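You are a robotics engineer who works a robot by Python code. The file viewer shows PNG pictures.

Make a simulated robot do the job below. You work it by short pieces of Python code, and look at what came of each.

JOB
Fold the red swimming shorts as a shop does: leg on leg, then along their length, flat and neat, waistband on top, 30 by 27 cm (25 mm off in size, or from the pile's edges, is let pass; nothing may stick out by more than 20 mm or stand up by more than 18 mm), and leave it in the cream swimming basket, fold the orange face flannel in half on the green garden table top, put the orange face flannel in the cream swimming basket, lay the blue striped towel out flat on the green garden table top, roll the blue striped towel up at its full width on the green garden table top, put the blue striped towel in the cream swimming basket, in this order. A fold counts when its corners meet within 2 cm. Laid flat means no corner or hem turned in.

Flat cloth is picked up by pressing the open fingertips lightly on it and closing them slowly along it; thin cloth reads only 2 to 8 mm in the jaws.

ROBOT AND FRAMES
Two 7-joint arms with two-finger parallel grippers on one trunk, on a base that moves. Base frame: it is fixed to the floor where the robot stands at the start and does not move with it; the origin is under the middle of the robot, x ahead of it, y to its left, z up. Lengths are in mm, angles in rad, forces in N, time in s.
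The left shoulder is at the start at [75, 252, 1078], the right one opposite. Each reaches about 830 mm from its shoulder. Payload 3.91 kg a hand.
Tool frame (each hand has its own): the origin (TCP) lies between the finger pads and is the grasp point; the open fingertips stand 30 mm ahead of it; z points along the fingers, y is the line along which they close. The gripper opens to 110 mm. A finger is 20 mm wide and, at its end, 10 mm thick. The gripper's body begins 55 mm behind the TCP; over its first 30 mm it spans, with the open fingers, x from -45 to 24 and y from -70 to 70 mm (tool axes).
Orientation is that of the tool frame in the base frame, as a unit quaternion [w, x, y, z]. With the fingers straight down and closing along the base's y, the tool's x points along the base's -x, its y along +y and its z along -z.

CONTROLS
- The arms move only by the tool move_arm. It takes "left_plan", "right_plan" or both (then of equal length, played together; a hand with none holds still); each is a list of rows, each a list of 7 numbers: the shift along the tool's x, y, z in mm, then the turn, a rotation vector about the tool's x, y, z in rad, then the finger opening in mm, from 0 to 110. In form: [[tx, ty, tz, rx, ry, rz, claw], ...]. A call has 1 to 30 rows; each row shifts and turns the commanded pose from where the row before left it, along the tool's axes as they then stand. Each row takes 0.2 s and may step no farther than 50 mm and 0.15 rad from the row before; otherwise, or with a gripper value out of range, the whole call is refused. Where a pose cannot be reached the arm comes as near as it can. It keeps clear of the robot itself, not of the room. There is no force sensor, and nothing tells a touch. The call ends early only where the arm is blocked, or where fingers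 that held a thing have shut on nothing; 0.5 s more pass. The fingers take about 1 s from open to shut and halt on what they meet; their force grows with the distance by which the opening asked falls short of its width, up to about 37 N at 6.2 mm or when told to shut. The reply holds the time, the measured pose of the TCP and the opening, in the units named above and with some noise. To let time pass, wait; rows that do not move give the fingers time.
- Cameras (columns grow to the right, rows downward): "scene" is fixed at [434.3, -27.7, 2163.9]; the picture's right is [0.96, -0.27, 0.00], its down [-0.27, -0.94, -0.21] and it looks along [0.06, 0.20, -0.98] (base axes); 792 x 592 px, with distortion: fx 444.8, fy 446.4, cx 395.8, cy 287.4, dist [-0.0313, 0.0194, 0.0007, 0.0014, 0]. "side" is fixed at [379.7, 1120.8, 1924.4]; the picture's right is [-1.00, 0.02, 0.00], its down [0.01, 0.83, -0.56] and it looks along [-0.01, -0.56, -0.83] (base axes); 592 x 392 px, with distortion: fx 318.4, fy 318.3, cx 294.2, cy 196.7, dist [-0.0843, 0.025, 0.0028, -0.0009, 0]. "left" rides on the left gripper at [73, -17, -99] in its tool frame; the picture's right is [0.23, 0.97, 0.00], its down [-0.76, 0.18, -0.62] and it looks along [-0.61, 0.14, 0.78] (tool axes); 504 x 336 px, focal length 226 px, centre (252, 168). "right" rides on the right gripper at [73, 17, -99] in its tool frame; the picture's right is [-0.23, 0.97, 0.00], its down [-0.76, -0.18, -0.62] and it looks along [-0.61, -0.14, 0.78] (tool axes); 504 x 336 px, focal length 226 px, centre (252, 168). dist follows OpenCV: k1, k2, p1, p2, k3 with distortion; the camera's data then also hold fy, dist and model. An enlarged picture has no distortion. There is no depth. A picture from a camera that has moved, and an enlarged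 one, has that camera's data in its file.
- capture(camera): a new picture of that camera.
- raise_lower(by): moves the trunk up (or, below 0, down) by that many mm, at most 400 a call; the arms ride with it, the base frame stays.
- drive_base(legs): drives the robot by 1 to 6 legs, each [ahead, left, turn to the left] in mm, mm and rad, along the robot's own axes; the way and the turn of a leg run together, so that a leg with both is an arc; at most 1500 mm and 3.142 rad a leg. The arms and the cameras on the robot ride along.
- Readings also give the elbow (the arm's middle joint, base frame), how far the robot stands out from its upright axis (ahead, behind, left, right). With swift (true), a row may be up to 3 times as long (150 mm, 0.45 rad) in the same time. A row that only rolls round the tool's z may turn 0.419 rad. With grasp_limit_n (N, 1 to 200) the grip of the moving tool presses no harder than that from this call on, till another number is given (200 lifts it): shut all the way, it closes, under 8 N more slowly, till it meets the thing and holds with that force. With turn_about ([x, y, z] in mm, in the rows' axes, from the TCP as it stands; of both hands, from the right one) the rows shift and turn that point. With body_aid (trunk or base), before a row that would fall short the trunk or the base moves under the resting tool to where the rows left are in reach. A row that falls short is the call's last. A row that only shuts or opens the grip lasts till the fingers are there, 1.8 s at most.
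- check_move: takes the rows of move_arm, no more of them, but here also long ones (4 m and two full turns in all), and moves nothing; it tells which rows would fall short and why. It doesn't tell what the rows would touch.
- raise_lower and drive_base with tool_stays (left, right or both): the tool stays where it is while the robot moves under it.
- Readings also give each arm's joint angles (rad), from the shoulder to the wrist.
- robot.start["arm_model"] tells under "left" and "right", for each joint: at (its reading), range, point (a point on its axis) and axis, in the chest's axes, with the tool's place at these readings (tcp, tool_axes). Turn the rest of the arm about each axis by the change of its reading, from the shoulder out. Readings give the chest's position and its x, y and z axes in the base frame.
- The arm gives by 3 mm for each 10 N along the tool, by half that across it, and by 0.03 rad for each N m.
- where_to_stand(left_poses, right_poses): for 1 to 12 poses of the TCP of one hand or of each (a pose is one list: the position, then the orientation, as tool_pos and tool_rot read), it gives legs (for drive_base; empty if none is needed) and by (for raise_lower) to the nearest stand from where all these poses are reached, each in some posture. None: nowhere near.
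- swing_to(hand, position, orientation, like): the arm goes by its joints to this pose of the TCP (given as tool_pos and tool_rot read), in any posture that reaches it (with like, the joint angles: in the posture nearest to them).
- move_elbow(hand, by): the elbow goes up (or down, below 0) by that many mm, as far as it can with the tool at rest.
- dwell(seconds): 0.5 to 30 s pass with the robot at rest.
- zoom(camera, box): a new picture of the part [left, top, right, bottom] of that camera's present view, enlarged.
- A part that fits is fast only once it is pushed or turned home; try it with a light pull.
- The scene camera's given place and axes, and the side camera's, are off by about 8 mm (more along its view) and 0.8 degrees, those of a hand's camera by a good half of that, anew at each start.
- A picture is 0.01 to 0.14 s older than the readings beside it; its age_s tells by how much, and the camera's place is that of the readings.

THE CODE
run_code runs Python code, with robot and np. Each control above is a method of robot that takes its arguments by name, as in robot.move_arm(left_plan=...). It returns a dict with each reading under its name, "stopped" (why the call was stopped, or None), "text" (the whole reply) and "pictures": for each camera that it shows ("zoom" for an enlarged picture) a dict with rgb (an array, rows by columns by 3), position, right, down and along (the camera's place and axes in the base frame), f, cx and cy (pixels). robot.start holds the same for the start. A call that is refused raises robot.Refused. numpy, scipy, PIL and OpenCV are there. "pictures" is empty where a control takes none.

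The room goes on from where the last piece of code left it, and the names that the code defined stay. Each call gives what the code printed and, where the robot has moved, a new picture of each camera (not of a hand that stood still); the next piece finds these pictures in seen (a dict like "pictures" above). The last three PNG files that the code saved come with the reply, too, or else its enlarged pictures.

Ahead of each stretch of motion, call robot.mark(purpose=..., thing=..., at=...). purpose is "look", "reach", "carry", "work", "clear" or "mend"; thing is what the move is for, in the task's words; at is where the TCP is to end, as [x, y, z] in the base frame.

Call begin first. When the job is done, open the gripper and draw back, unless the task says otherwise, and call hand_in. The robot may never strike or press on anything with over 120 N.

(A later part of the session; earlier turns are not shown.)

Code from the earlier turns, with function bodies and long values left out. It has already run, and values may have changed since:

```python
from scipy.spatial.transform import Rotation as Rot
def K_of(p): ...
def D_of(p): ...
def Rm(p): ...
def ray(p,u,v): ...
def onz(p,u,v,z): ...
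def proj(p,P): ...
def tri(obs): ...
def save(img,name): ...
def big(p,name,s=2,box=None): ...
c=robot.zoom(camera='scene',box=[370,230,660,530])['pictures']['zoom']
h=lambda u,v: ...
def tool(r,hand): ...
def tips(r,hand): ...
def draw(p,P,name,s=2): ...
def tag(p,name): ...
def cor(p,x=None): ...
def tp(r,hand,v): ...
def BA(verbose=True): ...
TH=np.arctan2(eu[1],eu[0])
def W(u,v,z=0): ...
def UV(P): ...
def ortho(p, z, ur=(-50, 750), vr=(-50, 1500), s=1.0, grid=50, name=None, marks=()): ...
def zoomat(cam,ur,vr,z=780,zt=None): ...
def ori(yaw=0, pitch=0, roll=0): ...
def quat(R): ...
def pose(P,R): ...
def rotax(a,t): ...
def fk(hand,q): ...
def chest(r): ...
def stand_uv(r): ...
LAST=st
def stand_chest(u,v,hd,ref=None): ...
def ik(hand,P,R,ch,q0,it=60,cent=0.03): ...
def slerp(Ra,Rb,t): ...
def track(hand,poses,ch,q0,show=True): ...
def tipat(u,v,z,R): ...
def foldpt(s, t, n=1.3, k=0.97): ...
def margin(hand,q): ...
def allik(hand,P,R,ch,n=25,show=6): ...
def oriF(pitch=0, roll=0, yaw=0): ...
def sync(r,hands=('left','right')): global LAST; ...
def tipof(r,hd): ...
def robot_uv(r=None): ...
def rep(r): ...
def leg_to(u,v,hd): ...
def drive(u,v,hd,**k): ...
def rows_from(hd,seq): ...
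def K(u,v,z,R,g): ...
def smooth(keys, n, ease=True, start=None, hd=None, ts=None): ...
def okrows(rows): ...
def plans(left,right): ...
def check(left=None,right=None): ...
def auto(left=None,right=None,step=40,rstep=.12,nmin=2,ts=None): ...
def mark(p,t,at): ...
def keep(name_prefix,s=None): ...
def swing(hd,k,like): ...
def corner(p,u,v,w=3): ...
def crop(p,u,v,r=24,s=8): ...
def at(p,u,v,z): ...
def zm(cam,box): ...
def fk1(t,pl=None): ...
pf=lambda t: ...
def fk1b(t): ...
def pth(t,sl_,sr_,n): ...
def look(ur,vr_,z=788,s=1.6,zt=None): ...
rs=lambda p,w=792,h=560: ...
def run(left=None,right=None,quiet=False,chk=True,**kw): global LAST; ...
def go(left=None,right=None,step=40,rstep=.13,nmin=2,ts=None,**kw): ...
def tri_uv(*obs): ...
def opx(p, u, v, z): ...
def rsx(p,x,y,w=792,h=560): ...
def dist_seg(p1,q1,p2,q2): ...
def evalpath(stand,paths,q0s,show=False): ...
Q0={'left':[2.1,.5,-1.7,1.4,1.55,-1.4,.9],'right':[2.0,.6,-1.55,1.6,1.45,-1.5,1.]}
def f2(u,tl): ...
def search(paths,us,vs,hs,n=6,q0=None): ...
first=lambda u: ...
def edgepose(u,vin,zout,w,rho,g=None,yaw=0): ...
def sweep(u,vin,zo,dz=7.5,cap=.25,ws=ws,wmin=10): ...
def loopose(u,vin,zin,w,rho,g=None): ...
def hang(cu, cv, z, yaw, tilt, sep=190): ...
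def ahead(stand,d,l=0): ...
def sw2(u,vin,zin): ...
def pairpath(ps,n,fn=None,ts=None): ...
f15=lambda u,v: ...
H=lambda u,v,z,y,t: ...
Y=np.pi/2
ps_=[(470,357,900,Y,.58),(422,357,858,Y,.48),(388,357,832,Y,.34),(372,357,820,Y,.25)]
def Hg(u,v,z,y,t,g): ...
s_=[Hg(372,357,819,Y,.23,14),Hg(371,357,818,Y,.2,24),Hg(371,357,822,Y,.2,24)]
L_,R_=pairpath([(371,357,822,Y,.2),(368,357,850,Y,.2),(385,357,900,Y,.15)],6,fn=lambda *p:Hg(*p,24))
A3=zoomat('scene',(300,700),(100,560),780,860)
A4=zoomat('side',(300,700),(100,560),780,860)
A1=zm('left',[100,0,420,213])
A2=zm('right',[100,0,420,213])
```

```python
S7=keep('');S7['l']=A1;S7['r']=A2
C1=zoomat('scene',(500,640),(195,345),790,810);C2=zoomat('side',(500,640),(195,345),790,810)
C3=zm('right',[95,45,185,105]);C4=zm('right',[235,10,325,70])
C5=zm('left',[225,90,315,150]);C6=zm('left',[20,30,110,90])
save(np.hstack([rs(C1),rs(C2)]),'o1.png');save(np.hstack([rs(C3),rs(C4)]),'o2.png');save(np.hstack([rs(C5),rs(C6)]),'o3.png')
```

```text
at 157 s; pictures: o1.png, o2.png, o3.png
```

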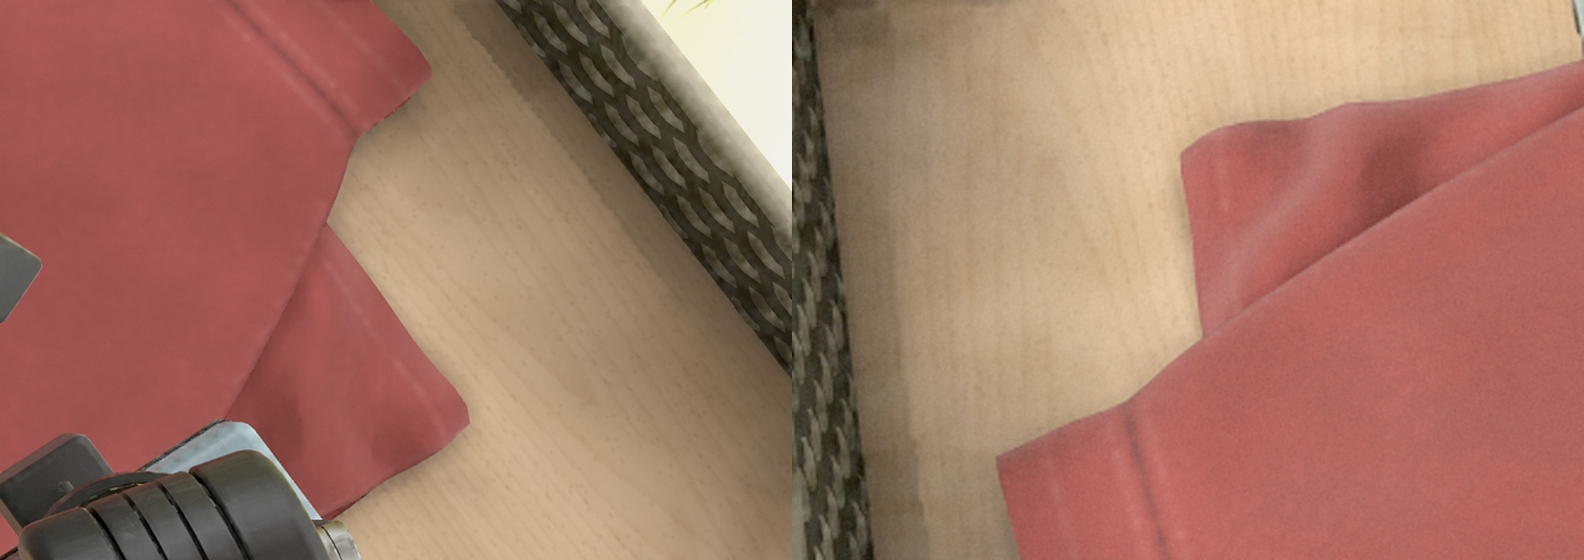

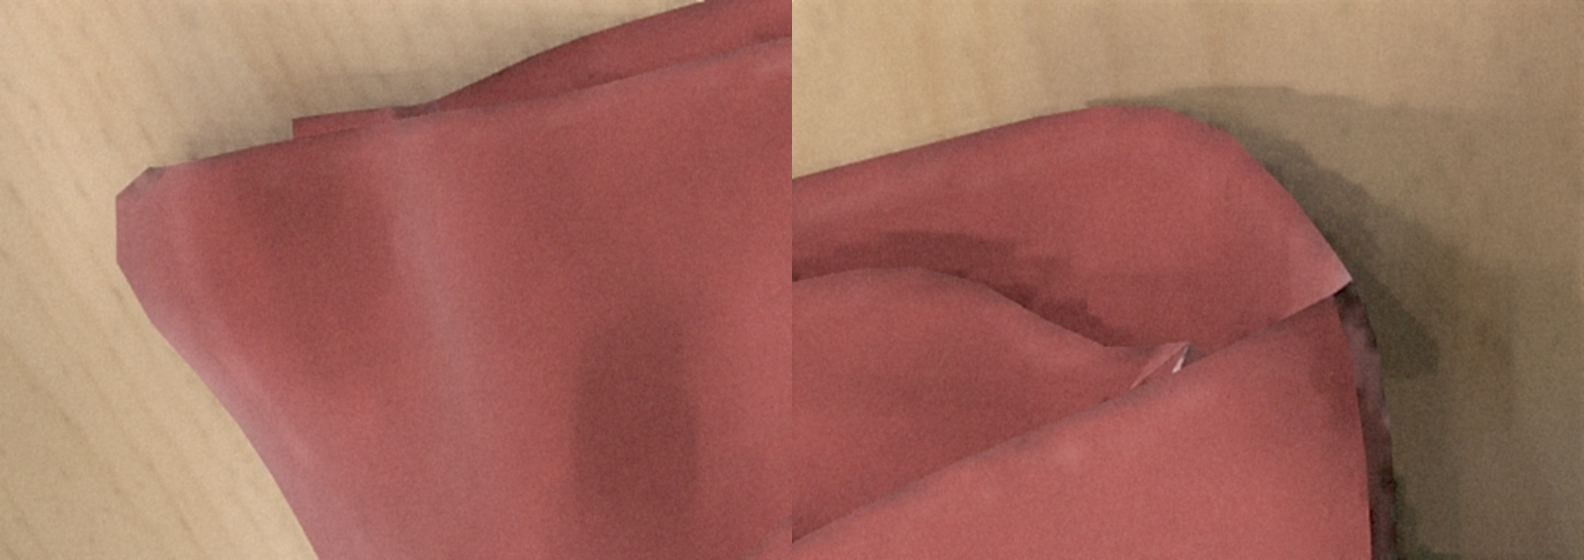

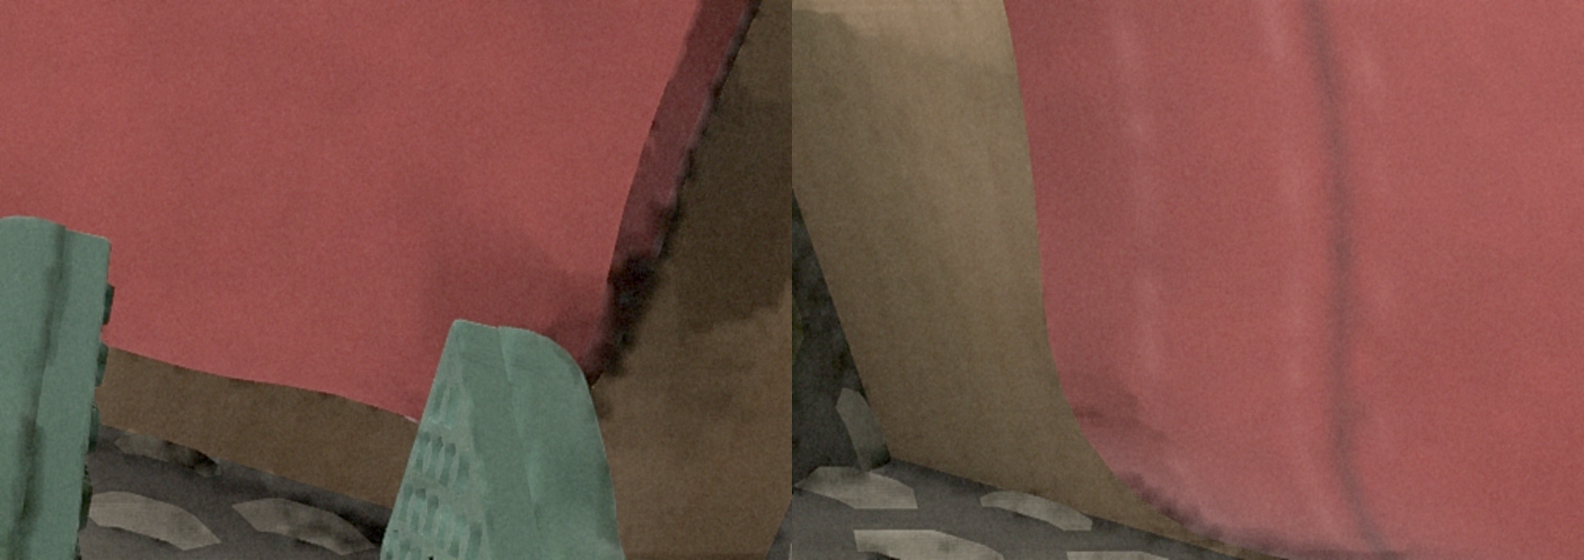

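```python
ortho(f2,784,(-10,310),(100,430),2.5,name='o1.png')
FY=-.076;fd=np.array([np.sin(-FY),np.cos(FY)])
def fl(u,v,z,rho,g=0): return K(u,v,z,ori(FY,0,rho),g)
def fpath(u,v0): return [fl(u,v0+12,785,.08),fl(u+2,v0+36,785,.2),fl(u+9,v0+124,870,-.1),fl(u+16,v0+208,800,-.65),fl(u+17,v0+250,800,-.35)]
res=search({'left':fpath(220,132),'right':fpath(37,146)},(-220,-250,-280,-310),range(400,640,30),(-.85,-.7,-.55,-.4),q0=Q0)
```

```text
Traceback (most recent call last):
  File "code71", line 2, in <module>
    ortho(f2,784,(-10,310),(100,430),2.5,name='o1.png')
    ~~~~~^^^^^^^^^^^^^^^^^^^^^^^^^^^^^^^^^^^^^^^^^^^^^^
  File "code7", line 8, in ortho
    q=cor(p)
  File "code6", line 10, in cor
    x=COR[p['cam']] if x is None else x
          ~^^^^^^^
TypeError: 'function' object is not subscriptable
at 157 s; pictures: none, as the robot has not moved
```

```python
ortho(c,784,(-10,310),(100,430),2.5,name='o1.png')
FY=-.076
def fl(u,v,z,rho,g=0): return K(u,v,z,ori(FY,0,rho),g)
def fpath(u,v0): return [fl(u,v0+12,785,.08),fl(u+2,v0+36,785,.2),fl(u+9,v0+124,870,-.1),fl(u+16,v0+208,800,-.65),fl(u+17,v0+250,800,-.35)]
res=search({'left':fpath(220,132),'right':fpath(37,146)},(-220,-250,-280,-310),range(400,640,30),(-.85,-.7,-.55,-.4),q0=Q0)
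```

```text
([0.11, 0.6, 178.0, 133.0], (-220, 610, -0.85))
([0.09, 0.5, 178.0, 111.0], (-220, 520, -0.55))
([0.08, 0.5, 182.0, 112.0], (-220, 550, -0.7))
([0.08, 0.6, 179.0, 102.0], (-220, 460, -0.4))
([0.07, 0.5, 174.0, 126.0], (-250, 460, -0.4))
([0.06, 0.4, 177.0, 132.0], (-250, 550, -0.7))
at 157 s; pictures: o1.png
```

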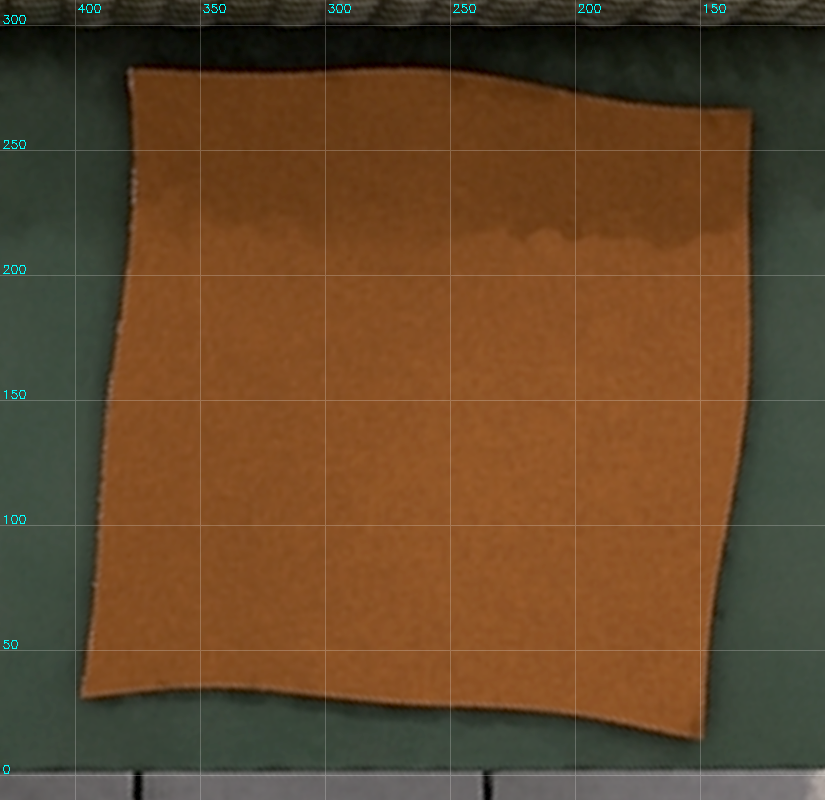

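```python
def fpath(u,v0,tl): return [fl(u,v0+12,785,.06),fl(u+2,v0+36,785,.12),fl(u+9,v0+124,870,-.1),fl(u+16,v0+208,800,-tl),fl(u+17,v0+250,800,-tl*.4)]
pp={'left':fpath(220,130,.6),'right':fpath(37,148,.5)}
res=search(pp,(-200,-230,-260,-290),range(440,640,20),(-.8,-.7,-.6,-.5,-.4),q0=Q0)
evalpath(res[0][1],pp,Q0,show=True)
```

```text
([0.23, 0.3, 181.0, 131.0], (-200, 600, -0.8))
([0.21, 0.3, 183.0, 114.0], (-200, 560, -0.7))
([0.2, 0.5, 176.0, 149.0], (-230, 600, -0.8))
([0.19, 0.3, 184.0, 119.0], (-200, 580, -0.8))
([0.19, 0.5, 179.0, 134.0], (-230, 560, -0.7))
([0.18, 0.4, 184.0, 100.0], (-200, 520, -0.6))
left [220. 140. 815.] [ 1.97 -0.17 -1.56  0.62  1.46 -1.54  1.52] err 0 m 0.23 elb [317. 167. 127.] wr [535. -30. 221.]
left [222. 162. 815.] [ 1.97 -0.1  -1.57  0.74  1.47 -1.6   1.57] err 0 m 0.30 elb [322. 188. 128.] wr [530. -22. 217.]
left [229. 257. 900.] [ 2.06  0.4  -1.47  1.6   1.49 -1.55  1.91] err 0 m 0.45 elb [300. 355. 151.] wr [409.  81. 243.]
left [237. 355. 825.] [ 1.74  0.93 -1.47  2.17  1.02 -0.98  2.04] err 0 m 0.34 elb [239. 502.  40.] wr [359. 221.  88.]
left [238. 387. 829.] [ 1.87  0.85 -1.5   2.13  1.27 -1.34  2.01] err 0 m 0.39 elb [251. 482.  73.] wr [358. 198. 125.]
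right [ 37. 158. 815.] [ 1.95  0.63 -1.59  1.84  1.46 -1.46  0.49] err 0 m 0.54 elb [ 286. -425.  105.] wr [ 415. -148.  149.]
right [ 39. 180. 815.] [ 1.93  0.62 -1.58  1.86  1.5  -1.44  0.52] err 0 m 0.56 elb [ 290. -421.  102.] wr [ 410. -140.  144.]
right [ 46. 275. 900.] [ 2.19  0.37 -1.62  2.05  1.56 -1.6   0.95] err 0 m 0.41 elb [ 282. -345.  185.] wr [288. -37. 171.]
right [ 54. 370. 826.] [ 2.25 -0.16 -1.94  1.95  1.46 -1.65  1.39] err 0 m 0.24 elb [ 278. -170.  196.] wr [243.  89.  32.]
right [ 54. 404. 829.] [ 2.15 -0.05 -1.8   2.    1.46 -1.53  1.34] err 0 m 0.35 elb [ 300. -206.  177.] wr [241.  73.  57.]
at 157 s; pictures: none, as the robot has not moved
```

```python
def rel_to_now(k,stand):
    # the key as it must be now so that after riding to stand it is k
    x,y,t=LAST['robot x, y, heading'];Rz=Rot.from_euler('z',t-(TH+stand[2])).as_matrix()
    return (np.array([x,y,0])+Rz@(k[0]-W(stand[0],stand[1],0)),Rz@k[1],k[2])
SF=(-220,570,-.72)
kl=fl(222,160,905,.03,52);kr=fl(37,172,905,.03,52)
mark('reach','orange face flannel',kr[0])
a_,b_=rel_to_now(kl,SF),rel_to_now(kr,SF)
mid=hang(400,320,915,1.1,.05,sep=190)
r=go([(mid[0][0],mid[0][1],40),a_],[(mid[1][0],mid[1][1],40),b_],step=30,ts=[.5,1])
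r=drive(*SF)
A3=zoomat('scene',(330,660),(190,530),790,820);A4=zoomat('side',(330,660),(190,530),790,820);ortho(A3,803,(300,700),(100,560),2,name='o1.png');big(A4,'o2.png',2)
```

```text
t 159.3 stopped None stand [-118.0, 362.0, -0.012] chestz 1091
 left tip [485.1 336.9 905.6] meas-cmd [ 1.  -0.5  0.6] rot 0.007 w 51.8 q [ 2.1  -0.06 -1.36  0.89  1.43 -1.76  1.58] elbow [ 289.  561. 1083.]
 right tip [336.4 225.7 905.5] meas-cmd [ 0.5 -0.7  0.5] rot 0.007 w 52.5 q [ 2.22  0.65 -1.56  1.97  1.7  -1.59  0.68] elbow [ 234.  -69. 1111.]
t 161.7 stopped None stand [-216.0, 571.0, -0.722] chestz 1091
 left tip [221.8 157.5 905.2] meas-cmd [0. 0. 0.] rot 0.000 w 51.8 q [ 2.1  -0.06 -1.36  0.89  1.43 -1.76  1.59] elbow [ 219.  457. 1083.]
 right tip [ 36.4 170.6 904.9] meas-cmd [0. 0. 0.] rot 0.000 w 52.5 q [ 2.22  0.65 -1.56  1.97  1.7  -1.59  0.68] elbow [-234.   14. 1110.]
at 162 s; pictures: scene, right, left, side, o1.png, o2.png
```

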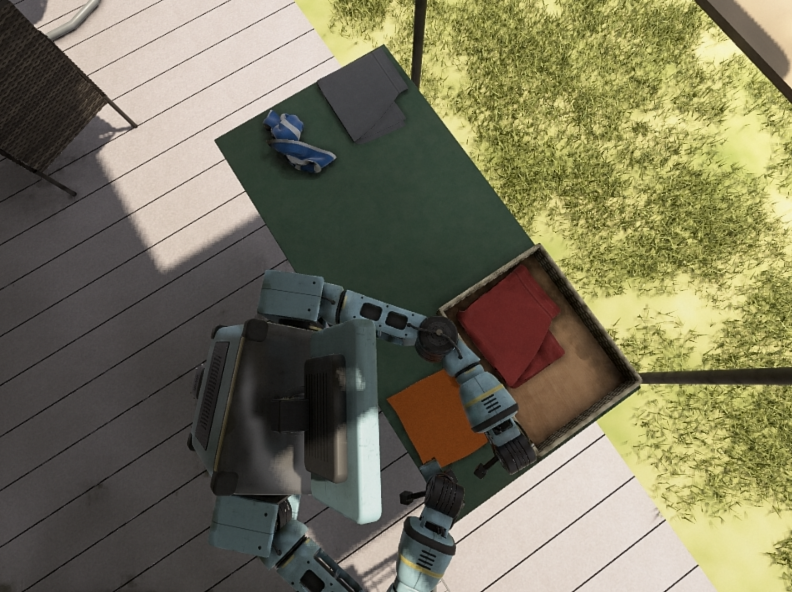

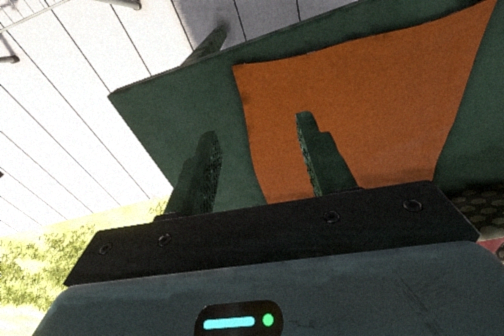

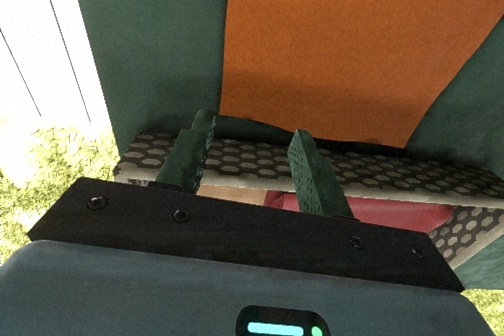

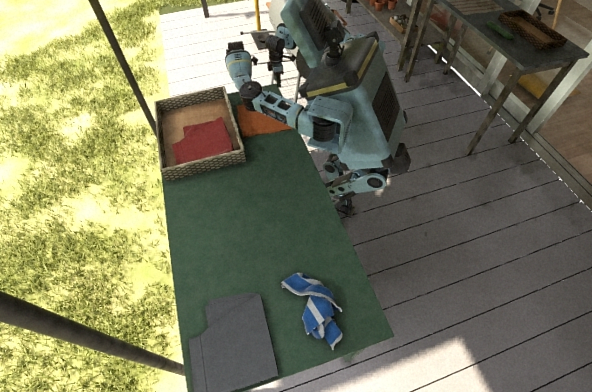

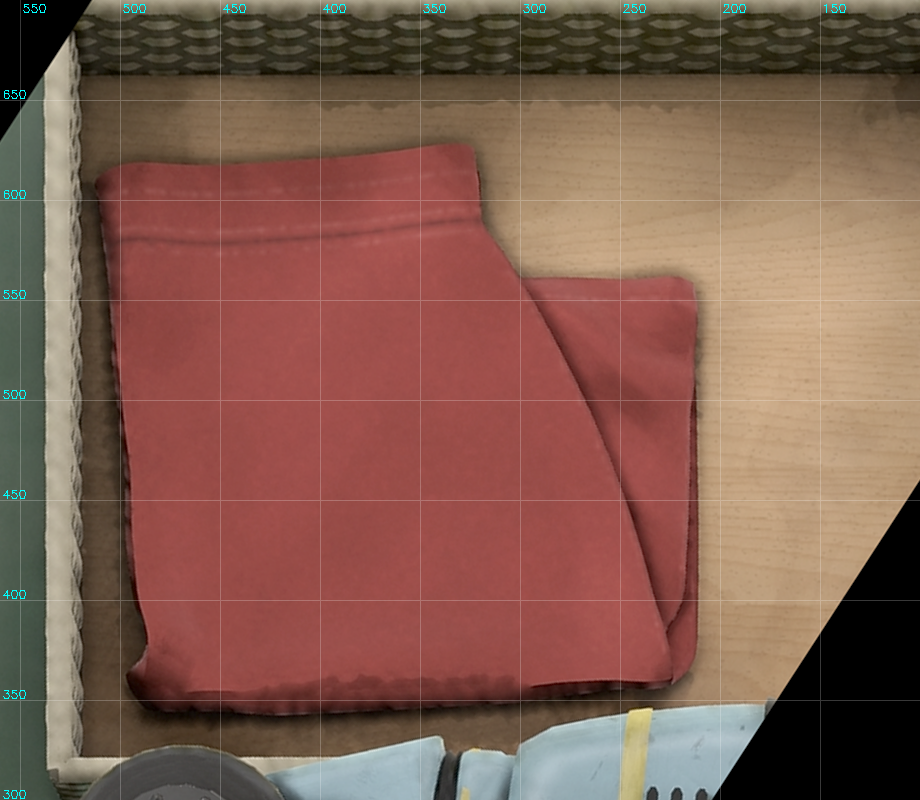

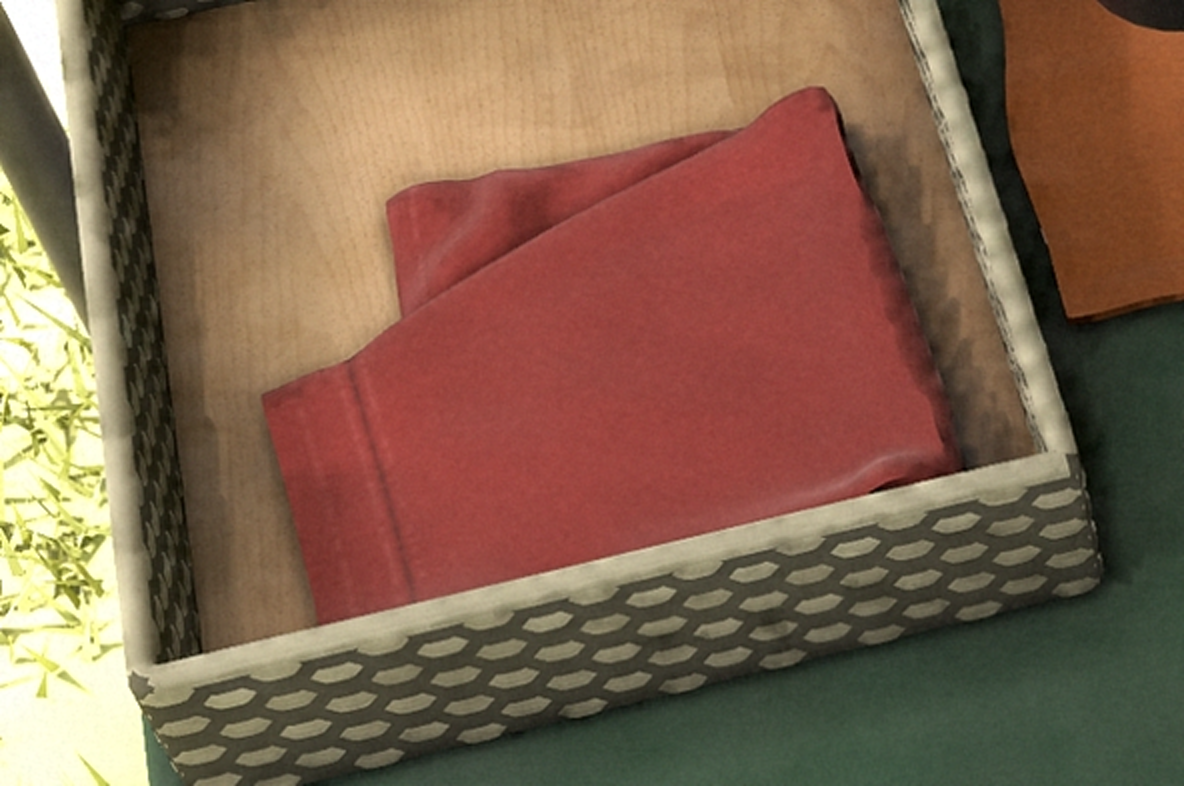

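```python
S8=keep('')
D1=zoomat('scene',(335,420),(440,515),795,825);D2=zoomat('side',(335,420),(440,515),795,825)
D3=zoomat('scene',(340,420),(200,275),795,825);D4=zoomat('side',(340,420),(200,275),795,825)
save(np.hstack([rs(D1),rs(D2)]),'o1.png');save(np.hstack([rs(D3),rs(D4)]),'o2.png')
print('waist corner',tri_uv(opx(A3,628,326,803),(A4,*h(262,396))))
print('seam end',tri_uv(opx(A3,591,320,803),(A4,*h(350,362))))
print('hem corner',tri_uv(opx(A3,558,213,803),(A4,*h(387,203))))
```

```text
waist corner (array([629.5, 325.7, 799.7]), [0.1, 0.1])
seam end (array([590.6, 320.1, 802.6]), [0.5, 0.5])
hem corner (array([564. , 210.7, 789.5]), [1.2, 1.2])
at 162 s; pictures: o1.png, o2.png
```

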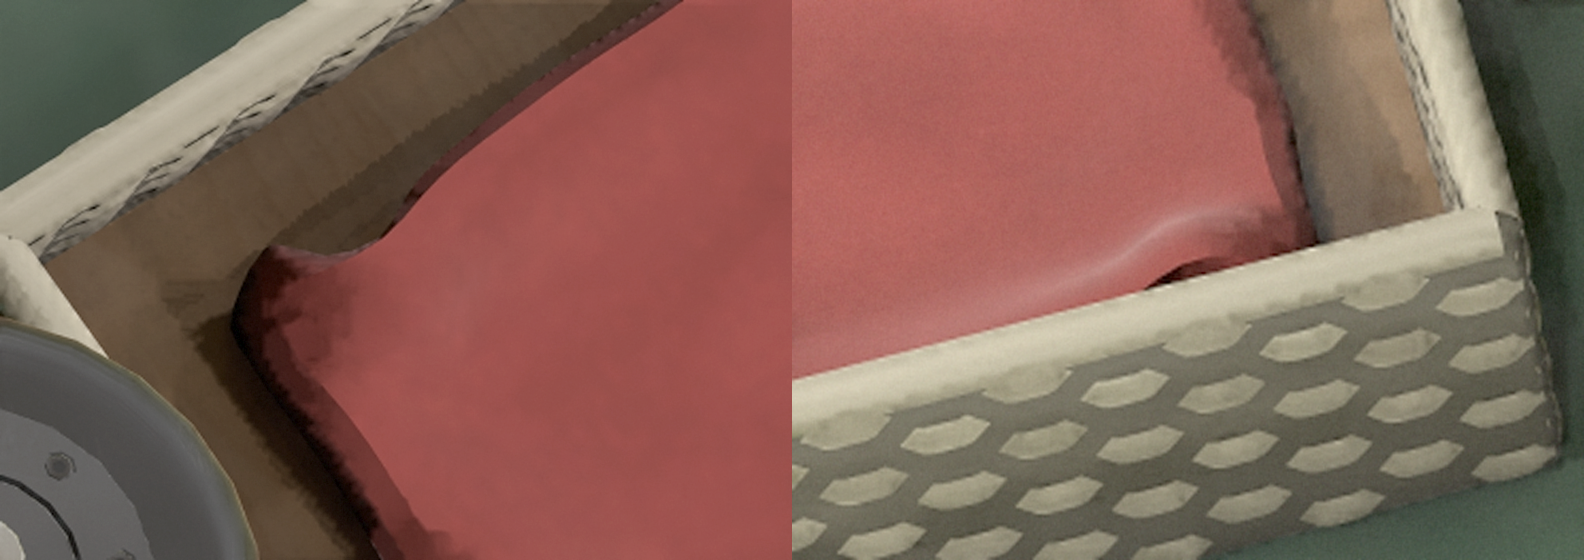

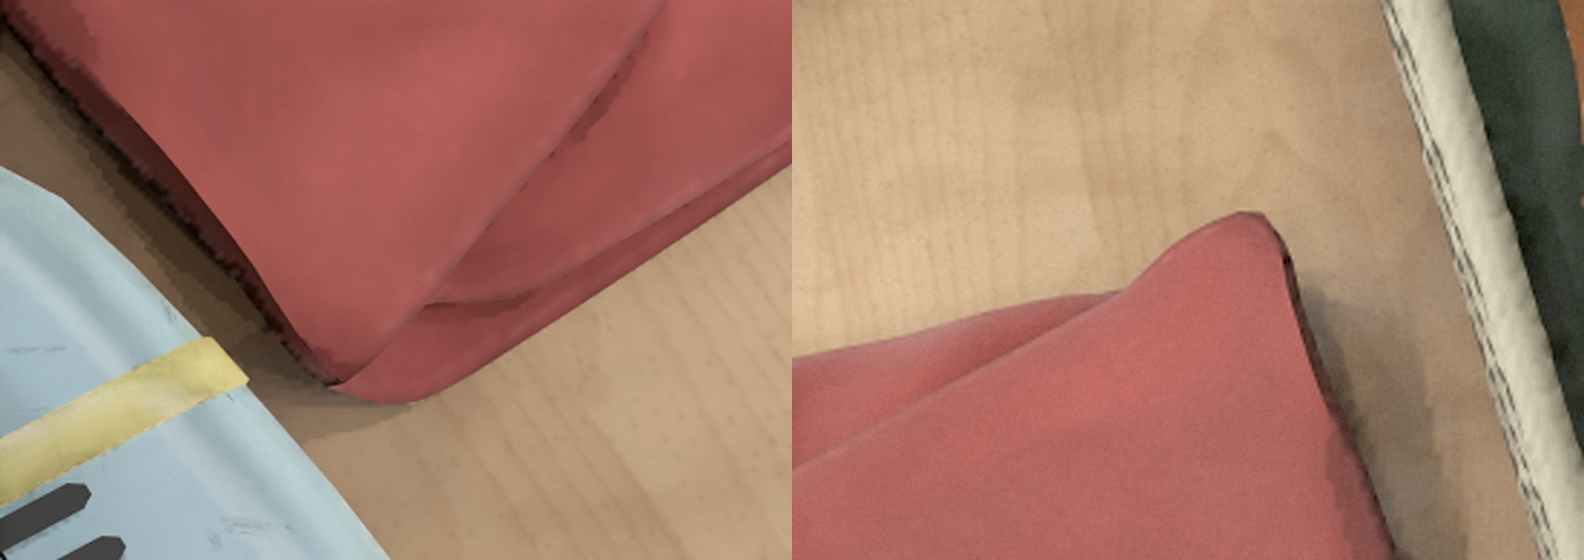

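```python
def curve_match(p1,pts1,p2,pts2,n=40):
    P=np.array(pts2,float);dense=np.vstack([np.linspace(P[i],P[i+1],n) for i in range(len(P)-1)]);out=[]
    c1,c2=cor(p1),cor(p2)
    for a_ in pts1:
        best=min((tri([(c1,*a_),(c2,*b_)]) for b_ in dense),key=lambda x:x[1][0]);out.append((UV(best[0]).round(1),best[1][0]))
    return out
R2=lambda p,l:[rsx(p,*x)[1:] for x in l]
for x in curve_match(D4,R2(D4,[(793,465),(950,380),(1120,290),(1180,240),(1220,218),(1250,211),(1275,228)]),D3,R2(D3,[(720,-70),(660,10),(590,105),(520,190),(430,295),(380,350),(345,380),(330,385)])): print(x)
print('left notch')
for x in curve_match(D2,R2(D2,[(1150,286),(1175,268),(1200,260),(1225,261)]),D1,R2(D1,[(560,85),(450,165),(410,210),(380,240),(330,257),(290,252),(270,247)])): print(x)
```

```text
(array([486.3, 255. , 794.3]), 5.0)
(array([447.3, 246.5, 803.5]), 0.1)
(array([400. , 233. , 806.8]), 0.0)
(array([382. , 229.7, 814.9]), 0.0)
(array([370.7, 227.3, 816.6]), 0.0)
(array([362.8, 225.9, 815.4]), 0.0)
(array([357.8, 225.2, 808. ]), 0.2)
left notch
(array([386.9, 487. , 822.4]), 0.1)
(array([380.2, 485.4, 824.3]), 0.0)
(array([374.2, 485.4, 824.8]), 0.0)
(array([368.5, 486.9, 824. ]), 0.0)
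at 162 s; pictures: none, as the robot has not moved
```

```python
Rq=ori(-.3,0)
mark('work','red swimming shorts',W(370,479,830))
r=go([K(300,330,915,ori(-.2,0),20),K(365,470,885,Rq,6),K(370,479,850,Rq,6),K(370,479,828,Rq,6)],None,step=38,ts=[.4,.76,.9,1])
r=go([K(370,479,800,Rq,6)],None,step=7)
A1=zm('left',[140,40,380,200]);D2=zoomat('side',(335,420),(440,515),795,825);save(np.hstack([rs(A1),rs(D2)]),'o1.png')
```

```text
t 165.8 stopped None stand [-216.0, 572.0, -0.722] chestz 1090
 left tip [369.4 479.9 828. ] meas-cmd [-0.7  0.9  0. ] rot 0.002 w 7.7 q [ 1.9   1.03 -1.4   1.85  1.46 -1.6   1.23] elbow [ 326.  786. 1044.]
 right tip [ 35.4 171.4 905.3] meas-cmd [-1.   0.7  0.4] rot 0.002 w 52.5 q [ 2.22  0.65 -1.56  1.97  1.7  -1.59  0.68] elbow [-235.   14. 1110.]
t 167.5 stopped None stand [-216.0, 572.0, -0.722] chestz 1090
 left tip [369.7 479.3 801.4] meas-cmd [-0.3  0.3  1.4] rot 0.002 w 5.9 q [ 1.85  1.02 -1.41  1.83  1.42 -1.55  1.23] elbow [ 326.  785. 1033.]
 right tip [ 35.2 171.4 905.3] meas-cmd [-1.2  0.8  0.4] rot 0.002 w 52.5 q [ 2.22  0.65 -1.56  1.97  1.7  -1.59  0.68] elbow [-235.   14. 1110.]
at 167 s; pictures: scene, left, side, o1.png
```

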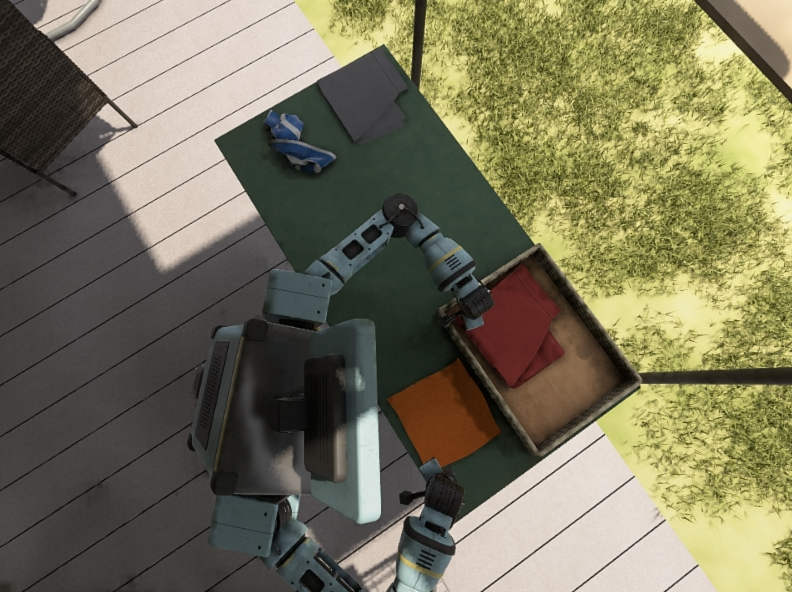

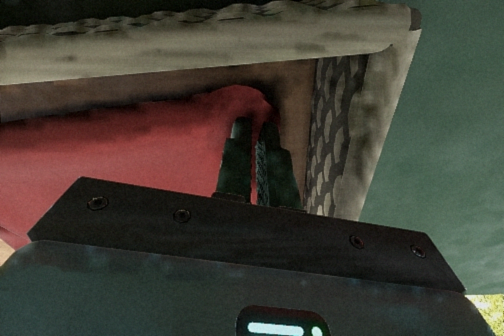

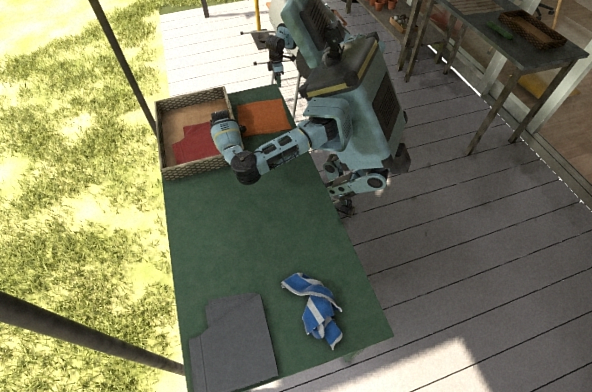

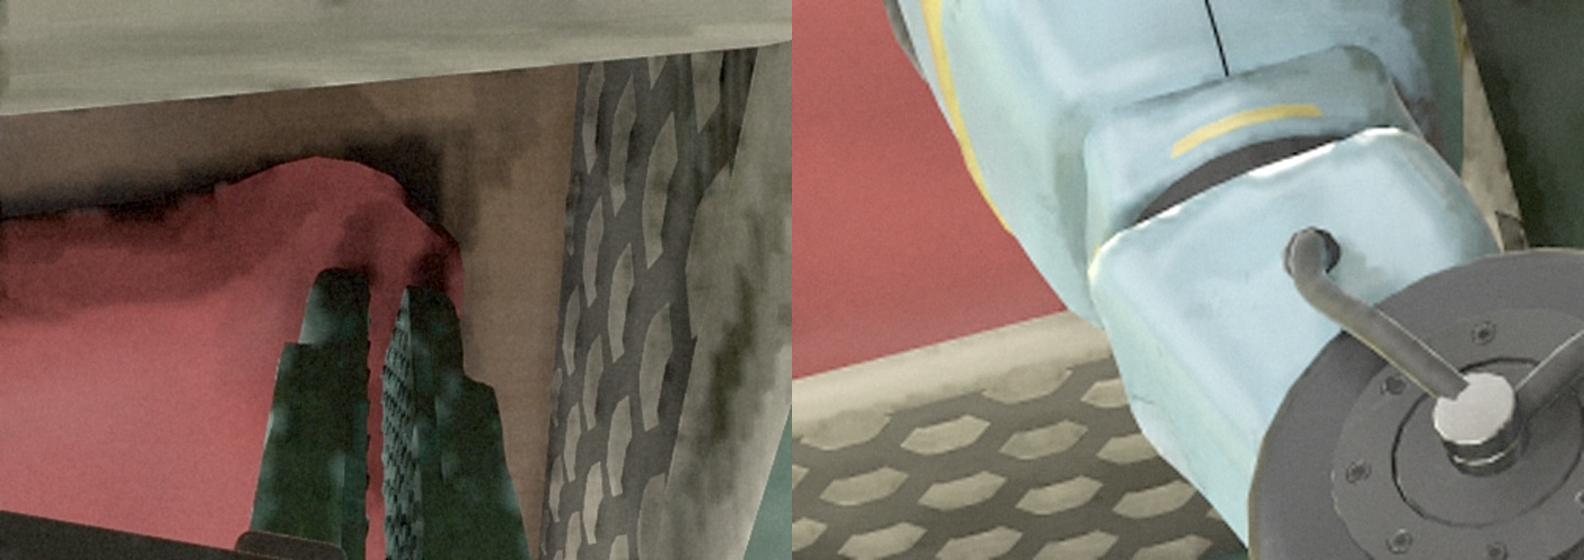

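```python
run([K(370,479,795,Rq,6),K(370,479,795,Rq,6),K(370,479,795,Rq,6)],None)
mark('work','red swimming shorts',W(372,238,826))
r=go([K(370,478,835,Rq,6),K(371,400,850,Rq,6),K(372,260,848,Rq,6),K(372,238,826,Rq,6)],None,step=38,ts=[.15,.4,.82,1])
r=go([K(372,238,795,Rq,6)],None,step=9)
r=go([K(372,238,840,Rq,6),K(345,220,895,ori(-.25,0),20),K(225,160,905,ori(FY,0,.03),52)],None,step=35)
D1=zoomat('scene',(335,420),(440,515),795,825);D2=zoomat('side',(335,420),(440,515),795,825)
D3=zoomat('scene',(340,420),(200,275),795,825);D4=zoomat('side',(340,420),(200,275),795,825)
save(np.hstack([rs(D1),rs(D2)]),'o1.png');save(np.hstack([rs(D3),rs(D4)]),'o2.png')
```

```text
t 168.2 stopped None stand [-216.0, 572.0, -0.722] chestz 1090
 left tip [369.8 479.4 798.8] meas-cmd [-0.3  0.5  3.8] rot 0.005 w 5.9 q [ 1.85  1.02 -1.41  1.83  1.42 -1.54  1.22] elbow [ 325.  785. 1032.]
 right tip [ 35.  171.5 905.4] meas-cmd [-1.4  0.9  0.5] rot 0.002 w 52.5 q [ 2.22  0.65 -1.56  1.97  1.7  -1.59  0.68] elbow [-235.   14. 1110.]
t 171.5 stopped None stand [-216.0, 572.0, -0.722] chestz 1092
 left tip [370.8 239.  826.1] meas-cmd [-1.2  1.1  0.1] rot 0.003 w 5.9 q [ 1.99  0.25 -1.42  0.92  1.4  -1.59  1.08] elbow [ 284.  536. 1045.]
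 right tip [ 35.4 171.4 905.3] meas-cmd [-1.   0.7  0.4] rot 0.002 w 52.5 q [ 2.22  0.65 -1.56  1.97  1.7  -1.59  0.68] elbow [-235.   15. 1111.]
t 172.7 stopped None stand [-216.0, 572.0, -0.722] chestz 1092
 left tip [371.4 238.7 798. ] meas-cmd [-0.7  0.8  3. ] rot 0.005 w 5.9 q [ 1.94  0.24 -1.43  0.9   1.38 -1.55  1.07] elbow [ 281.  534. 1030.]
 right tip [ 35.1 171.6 905.5] meas-cmd [-1.2  1.   0.6] rot 0.002 w 52.5 q [ 2.22  0.65 -1.56  1.97  1.7  -1.59  0.68] elbow [-235.   15. 1111.]
t 175.1 stopped None stand [-216.0, 572.0, -0.722] chestz 1091
 left tip [224.  161.2 905.6] meas-cmd [-1.   1.2  0.6] rot 0.003 w 51.8 q [ 2.11 -0.04 -1.39  0.92  1.46 -1.74  1.59] elbow [ 224.  462. 1086.]
 right tip [ 35.4 171.5 905.3] meas-cmd [-1.   0.8  0.4] rot 0.002 w 52.5 q [ 2.22  0.65 -1.56  1.97  1.7  -1.59  0.68] elbow [-235.   15. 1111.]
at 175 s; pictures: scene, left, side, o1.png, o2.png
```

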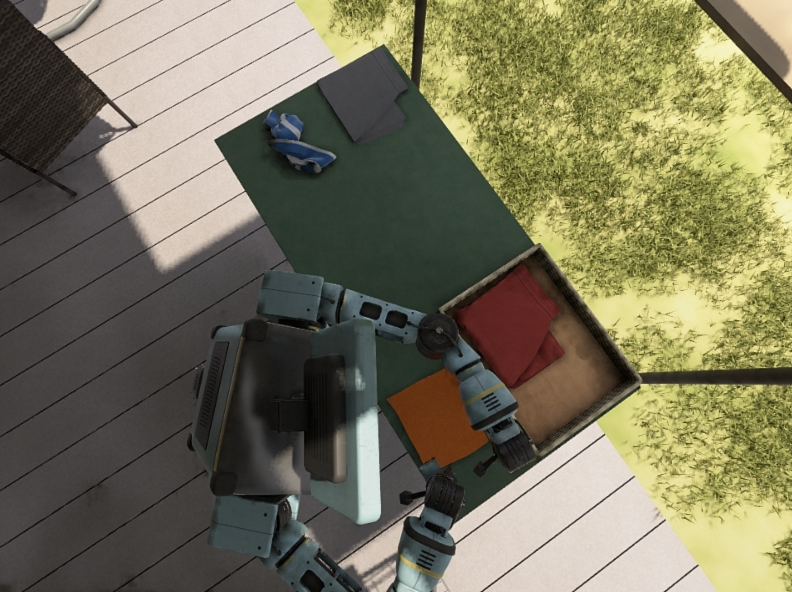

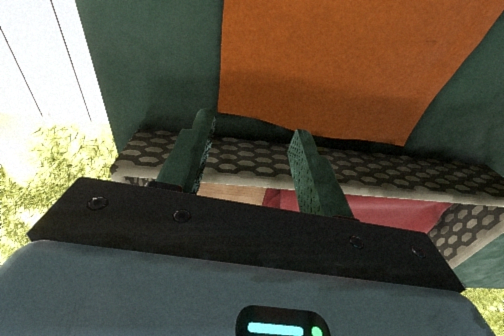

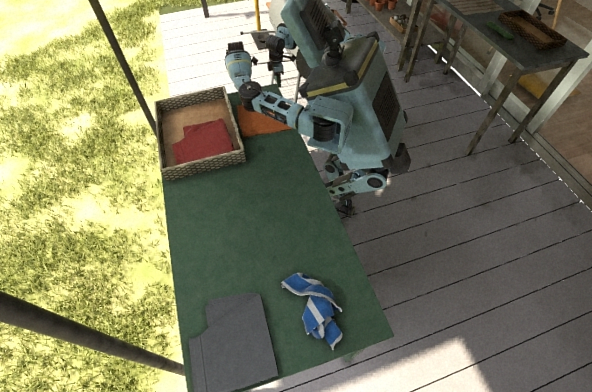

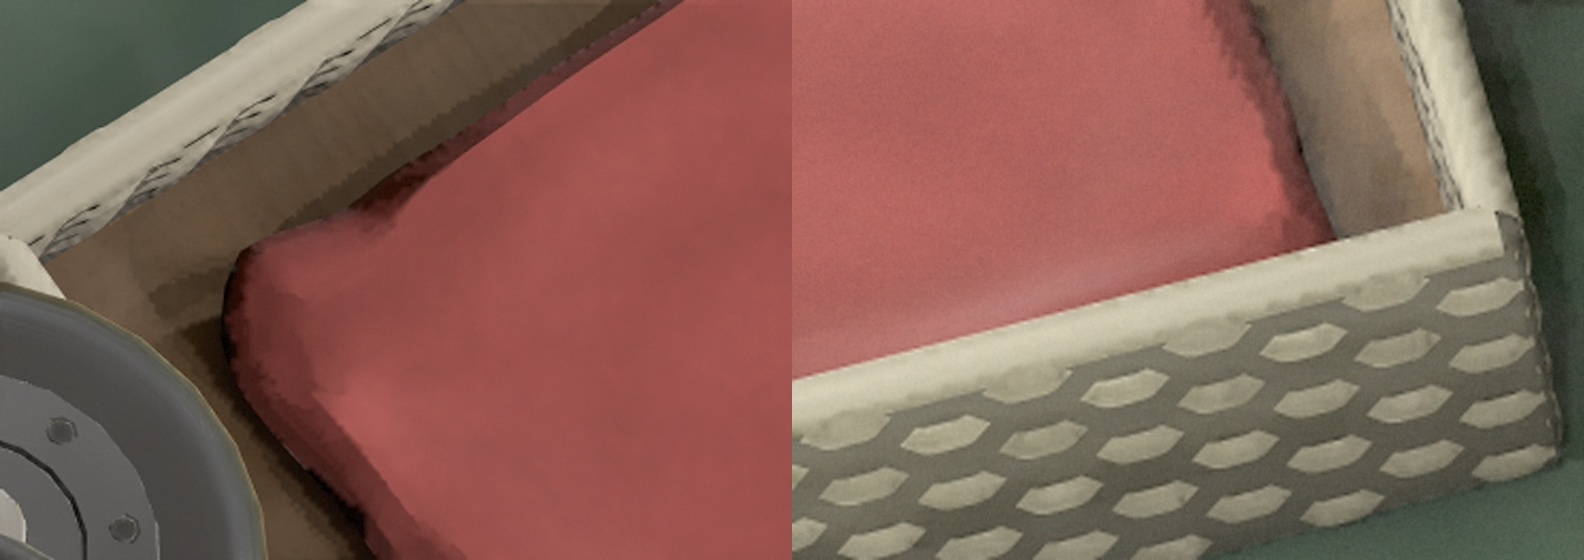

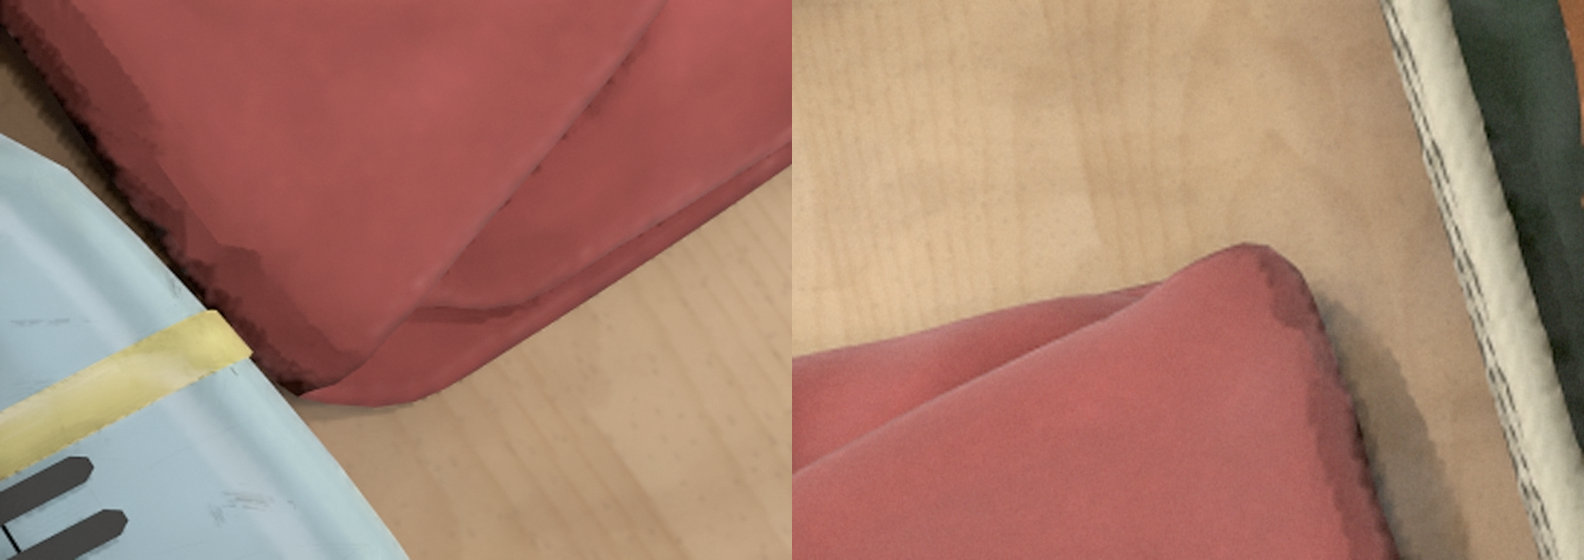

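```python
S9=keep('')
print('fl4',at(S8['right'],232,66,784),'fl3',at(S9['left'],219,112,784),'fl2',at(S9['left'],405,145,784),'tableNR',at(S8['right'],108,95,779))
print(curve_match(D4,R2(D4,[(1120,312),(1200,262),(1250,243)]),D3,R2(D3,[(590,105),(520,190),(430,290),(380,345),(345,380),(305,397)])))
def epose(u,v,dirv,zout,w,rho,yaw,g=None):
    # (u,v): place of the inner finger's inner edge; dirv: unit (u,v) from outer to inner finger
    return K(u-dirv[0]*w/2*np.cos(rho),v-dirv[1]*w/2*np.cos(rho),zout+(w/2+7)*np.sin(rho),ori(yaw,0,rho),w if g is None else g)
fd=np.array([np.sin(-FY),np.cos(FY)])
pl=(224,130+38);pr=(40,148+38)
mark('reach','orange face flannel',W(38,160,815))
r=go([epose(*pl,fd,800,50,.06,FY)],[epose(*pr,fd,800,50,.06,FY)],step=28)
r=go([epose(*pl,fd,781,50,.06,FY)],[epose(*pr,fd,781,50,.06,FY)],step=7)
A1=zm('left',[140,60,380,220]);A2=zm('right',[140,60,380,220]);save(np.hstack([rs(A1),rs(A2)]),'o1.png')
```

```text
fl4 [ 19.7 152.6 784. ] fl3 [268.3 131.2 784. ] fl2 [282.5 381.7 784. ] tableNR [  6.5   8.6 779. ]
[(array([401.4, 232.1, 799.4]), 0.1), (array([378.5, 227.7, 805.1]), 0.1), (array([364.8, 224.5, 804.5]), 0.0)]
t 176.6 stopped None stand [-216.0, 572.0, -0.722] chestz 1091
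 left tip [221.1 143.8 802.1] meas-cmd [-1.   0.8  0.2] rot 0.004 w 51.8 q [ 1.96 -0.16 -1.45  0.7   1.36 -1.6   1.49] elbow [ 190.  439. 1035.]
 right tip [ 37.2 161.8 801.9] meas-cmd [-0.9  0.8  0. ] rot 0.004 w 49.3 q [ 2.04  0.66 -1.67  1.93  1.52 -1.43  0.63] elbow [-238.   13. 1058.]
t 177.6 stopped None stand [-216.0, 572.0, -0.722] chestz 1091
 left tip [220.5 144.1 785.9] meas-cmd [-1.6  1.2  3. ] rot 0.009 w 51.4 q [ 1.93 -0.16 -1.45  0.68  1.34 -1.58  1.48] elbow [ 187.  439. 1026.]
 right tip [ 37.  161.9 786.3] meas-cmd [-1.2  0.9  3.3] rot 0.003 w 49.3 q [ 2.01  0.65 -1.68  1.92  1.48 -1.4   0.62] elbow [-238.   14. 1049.]
at 178 s; pictures: scene, right, left, side, o1.png
```

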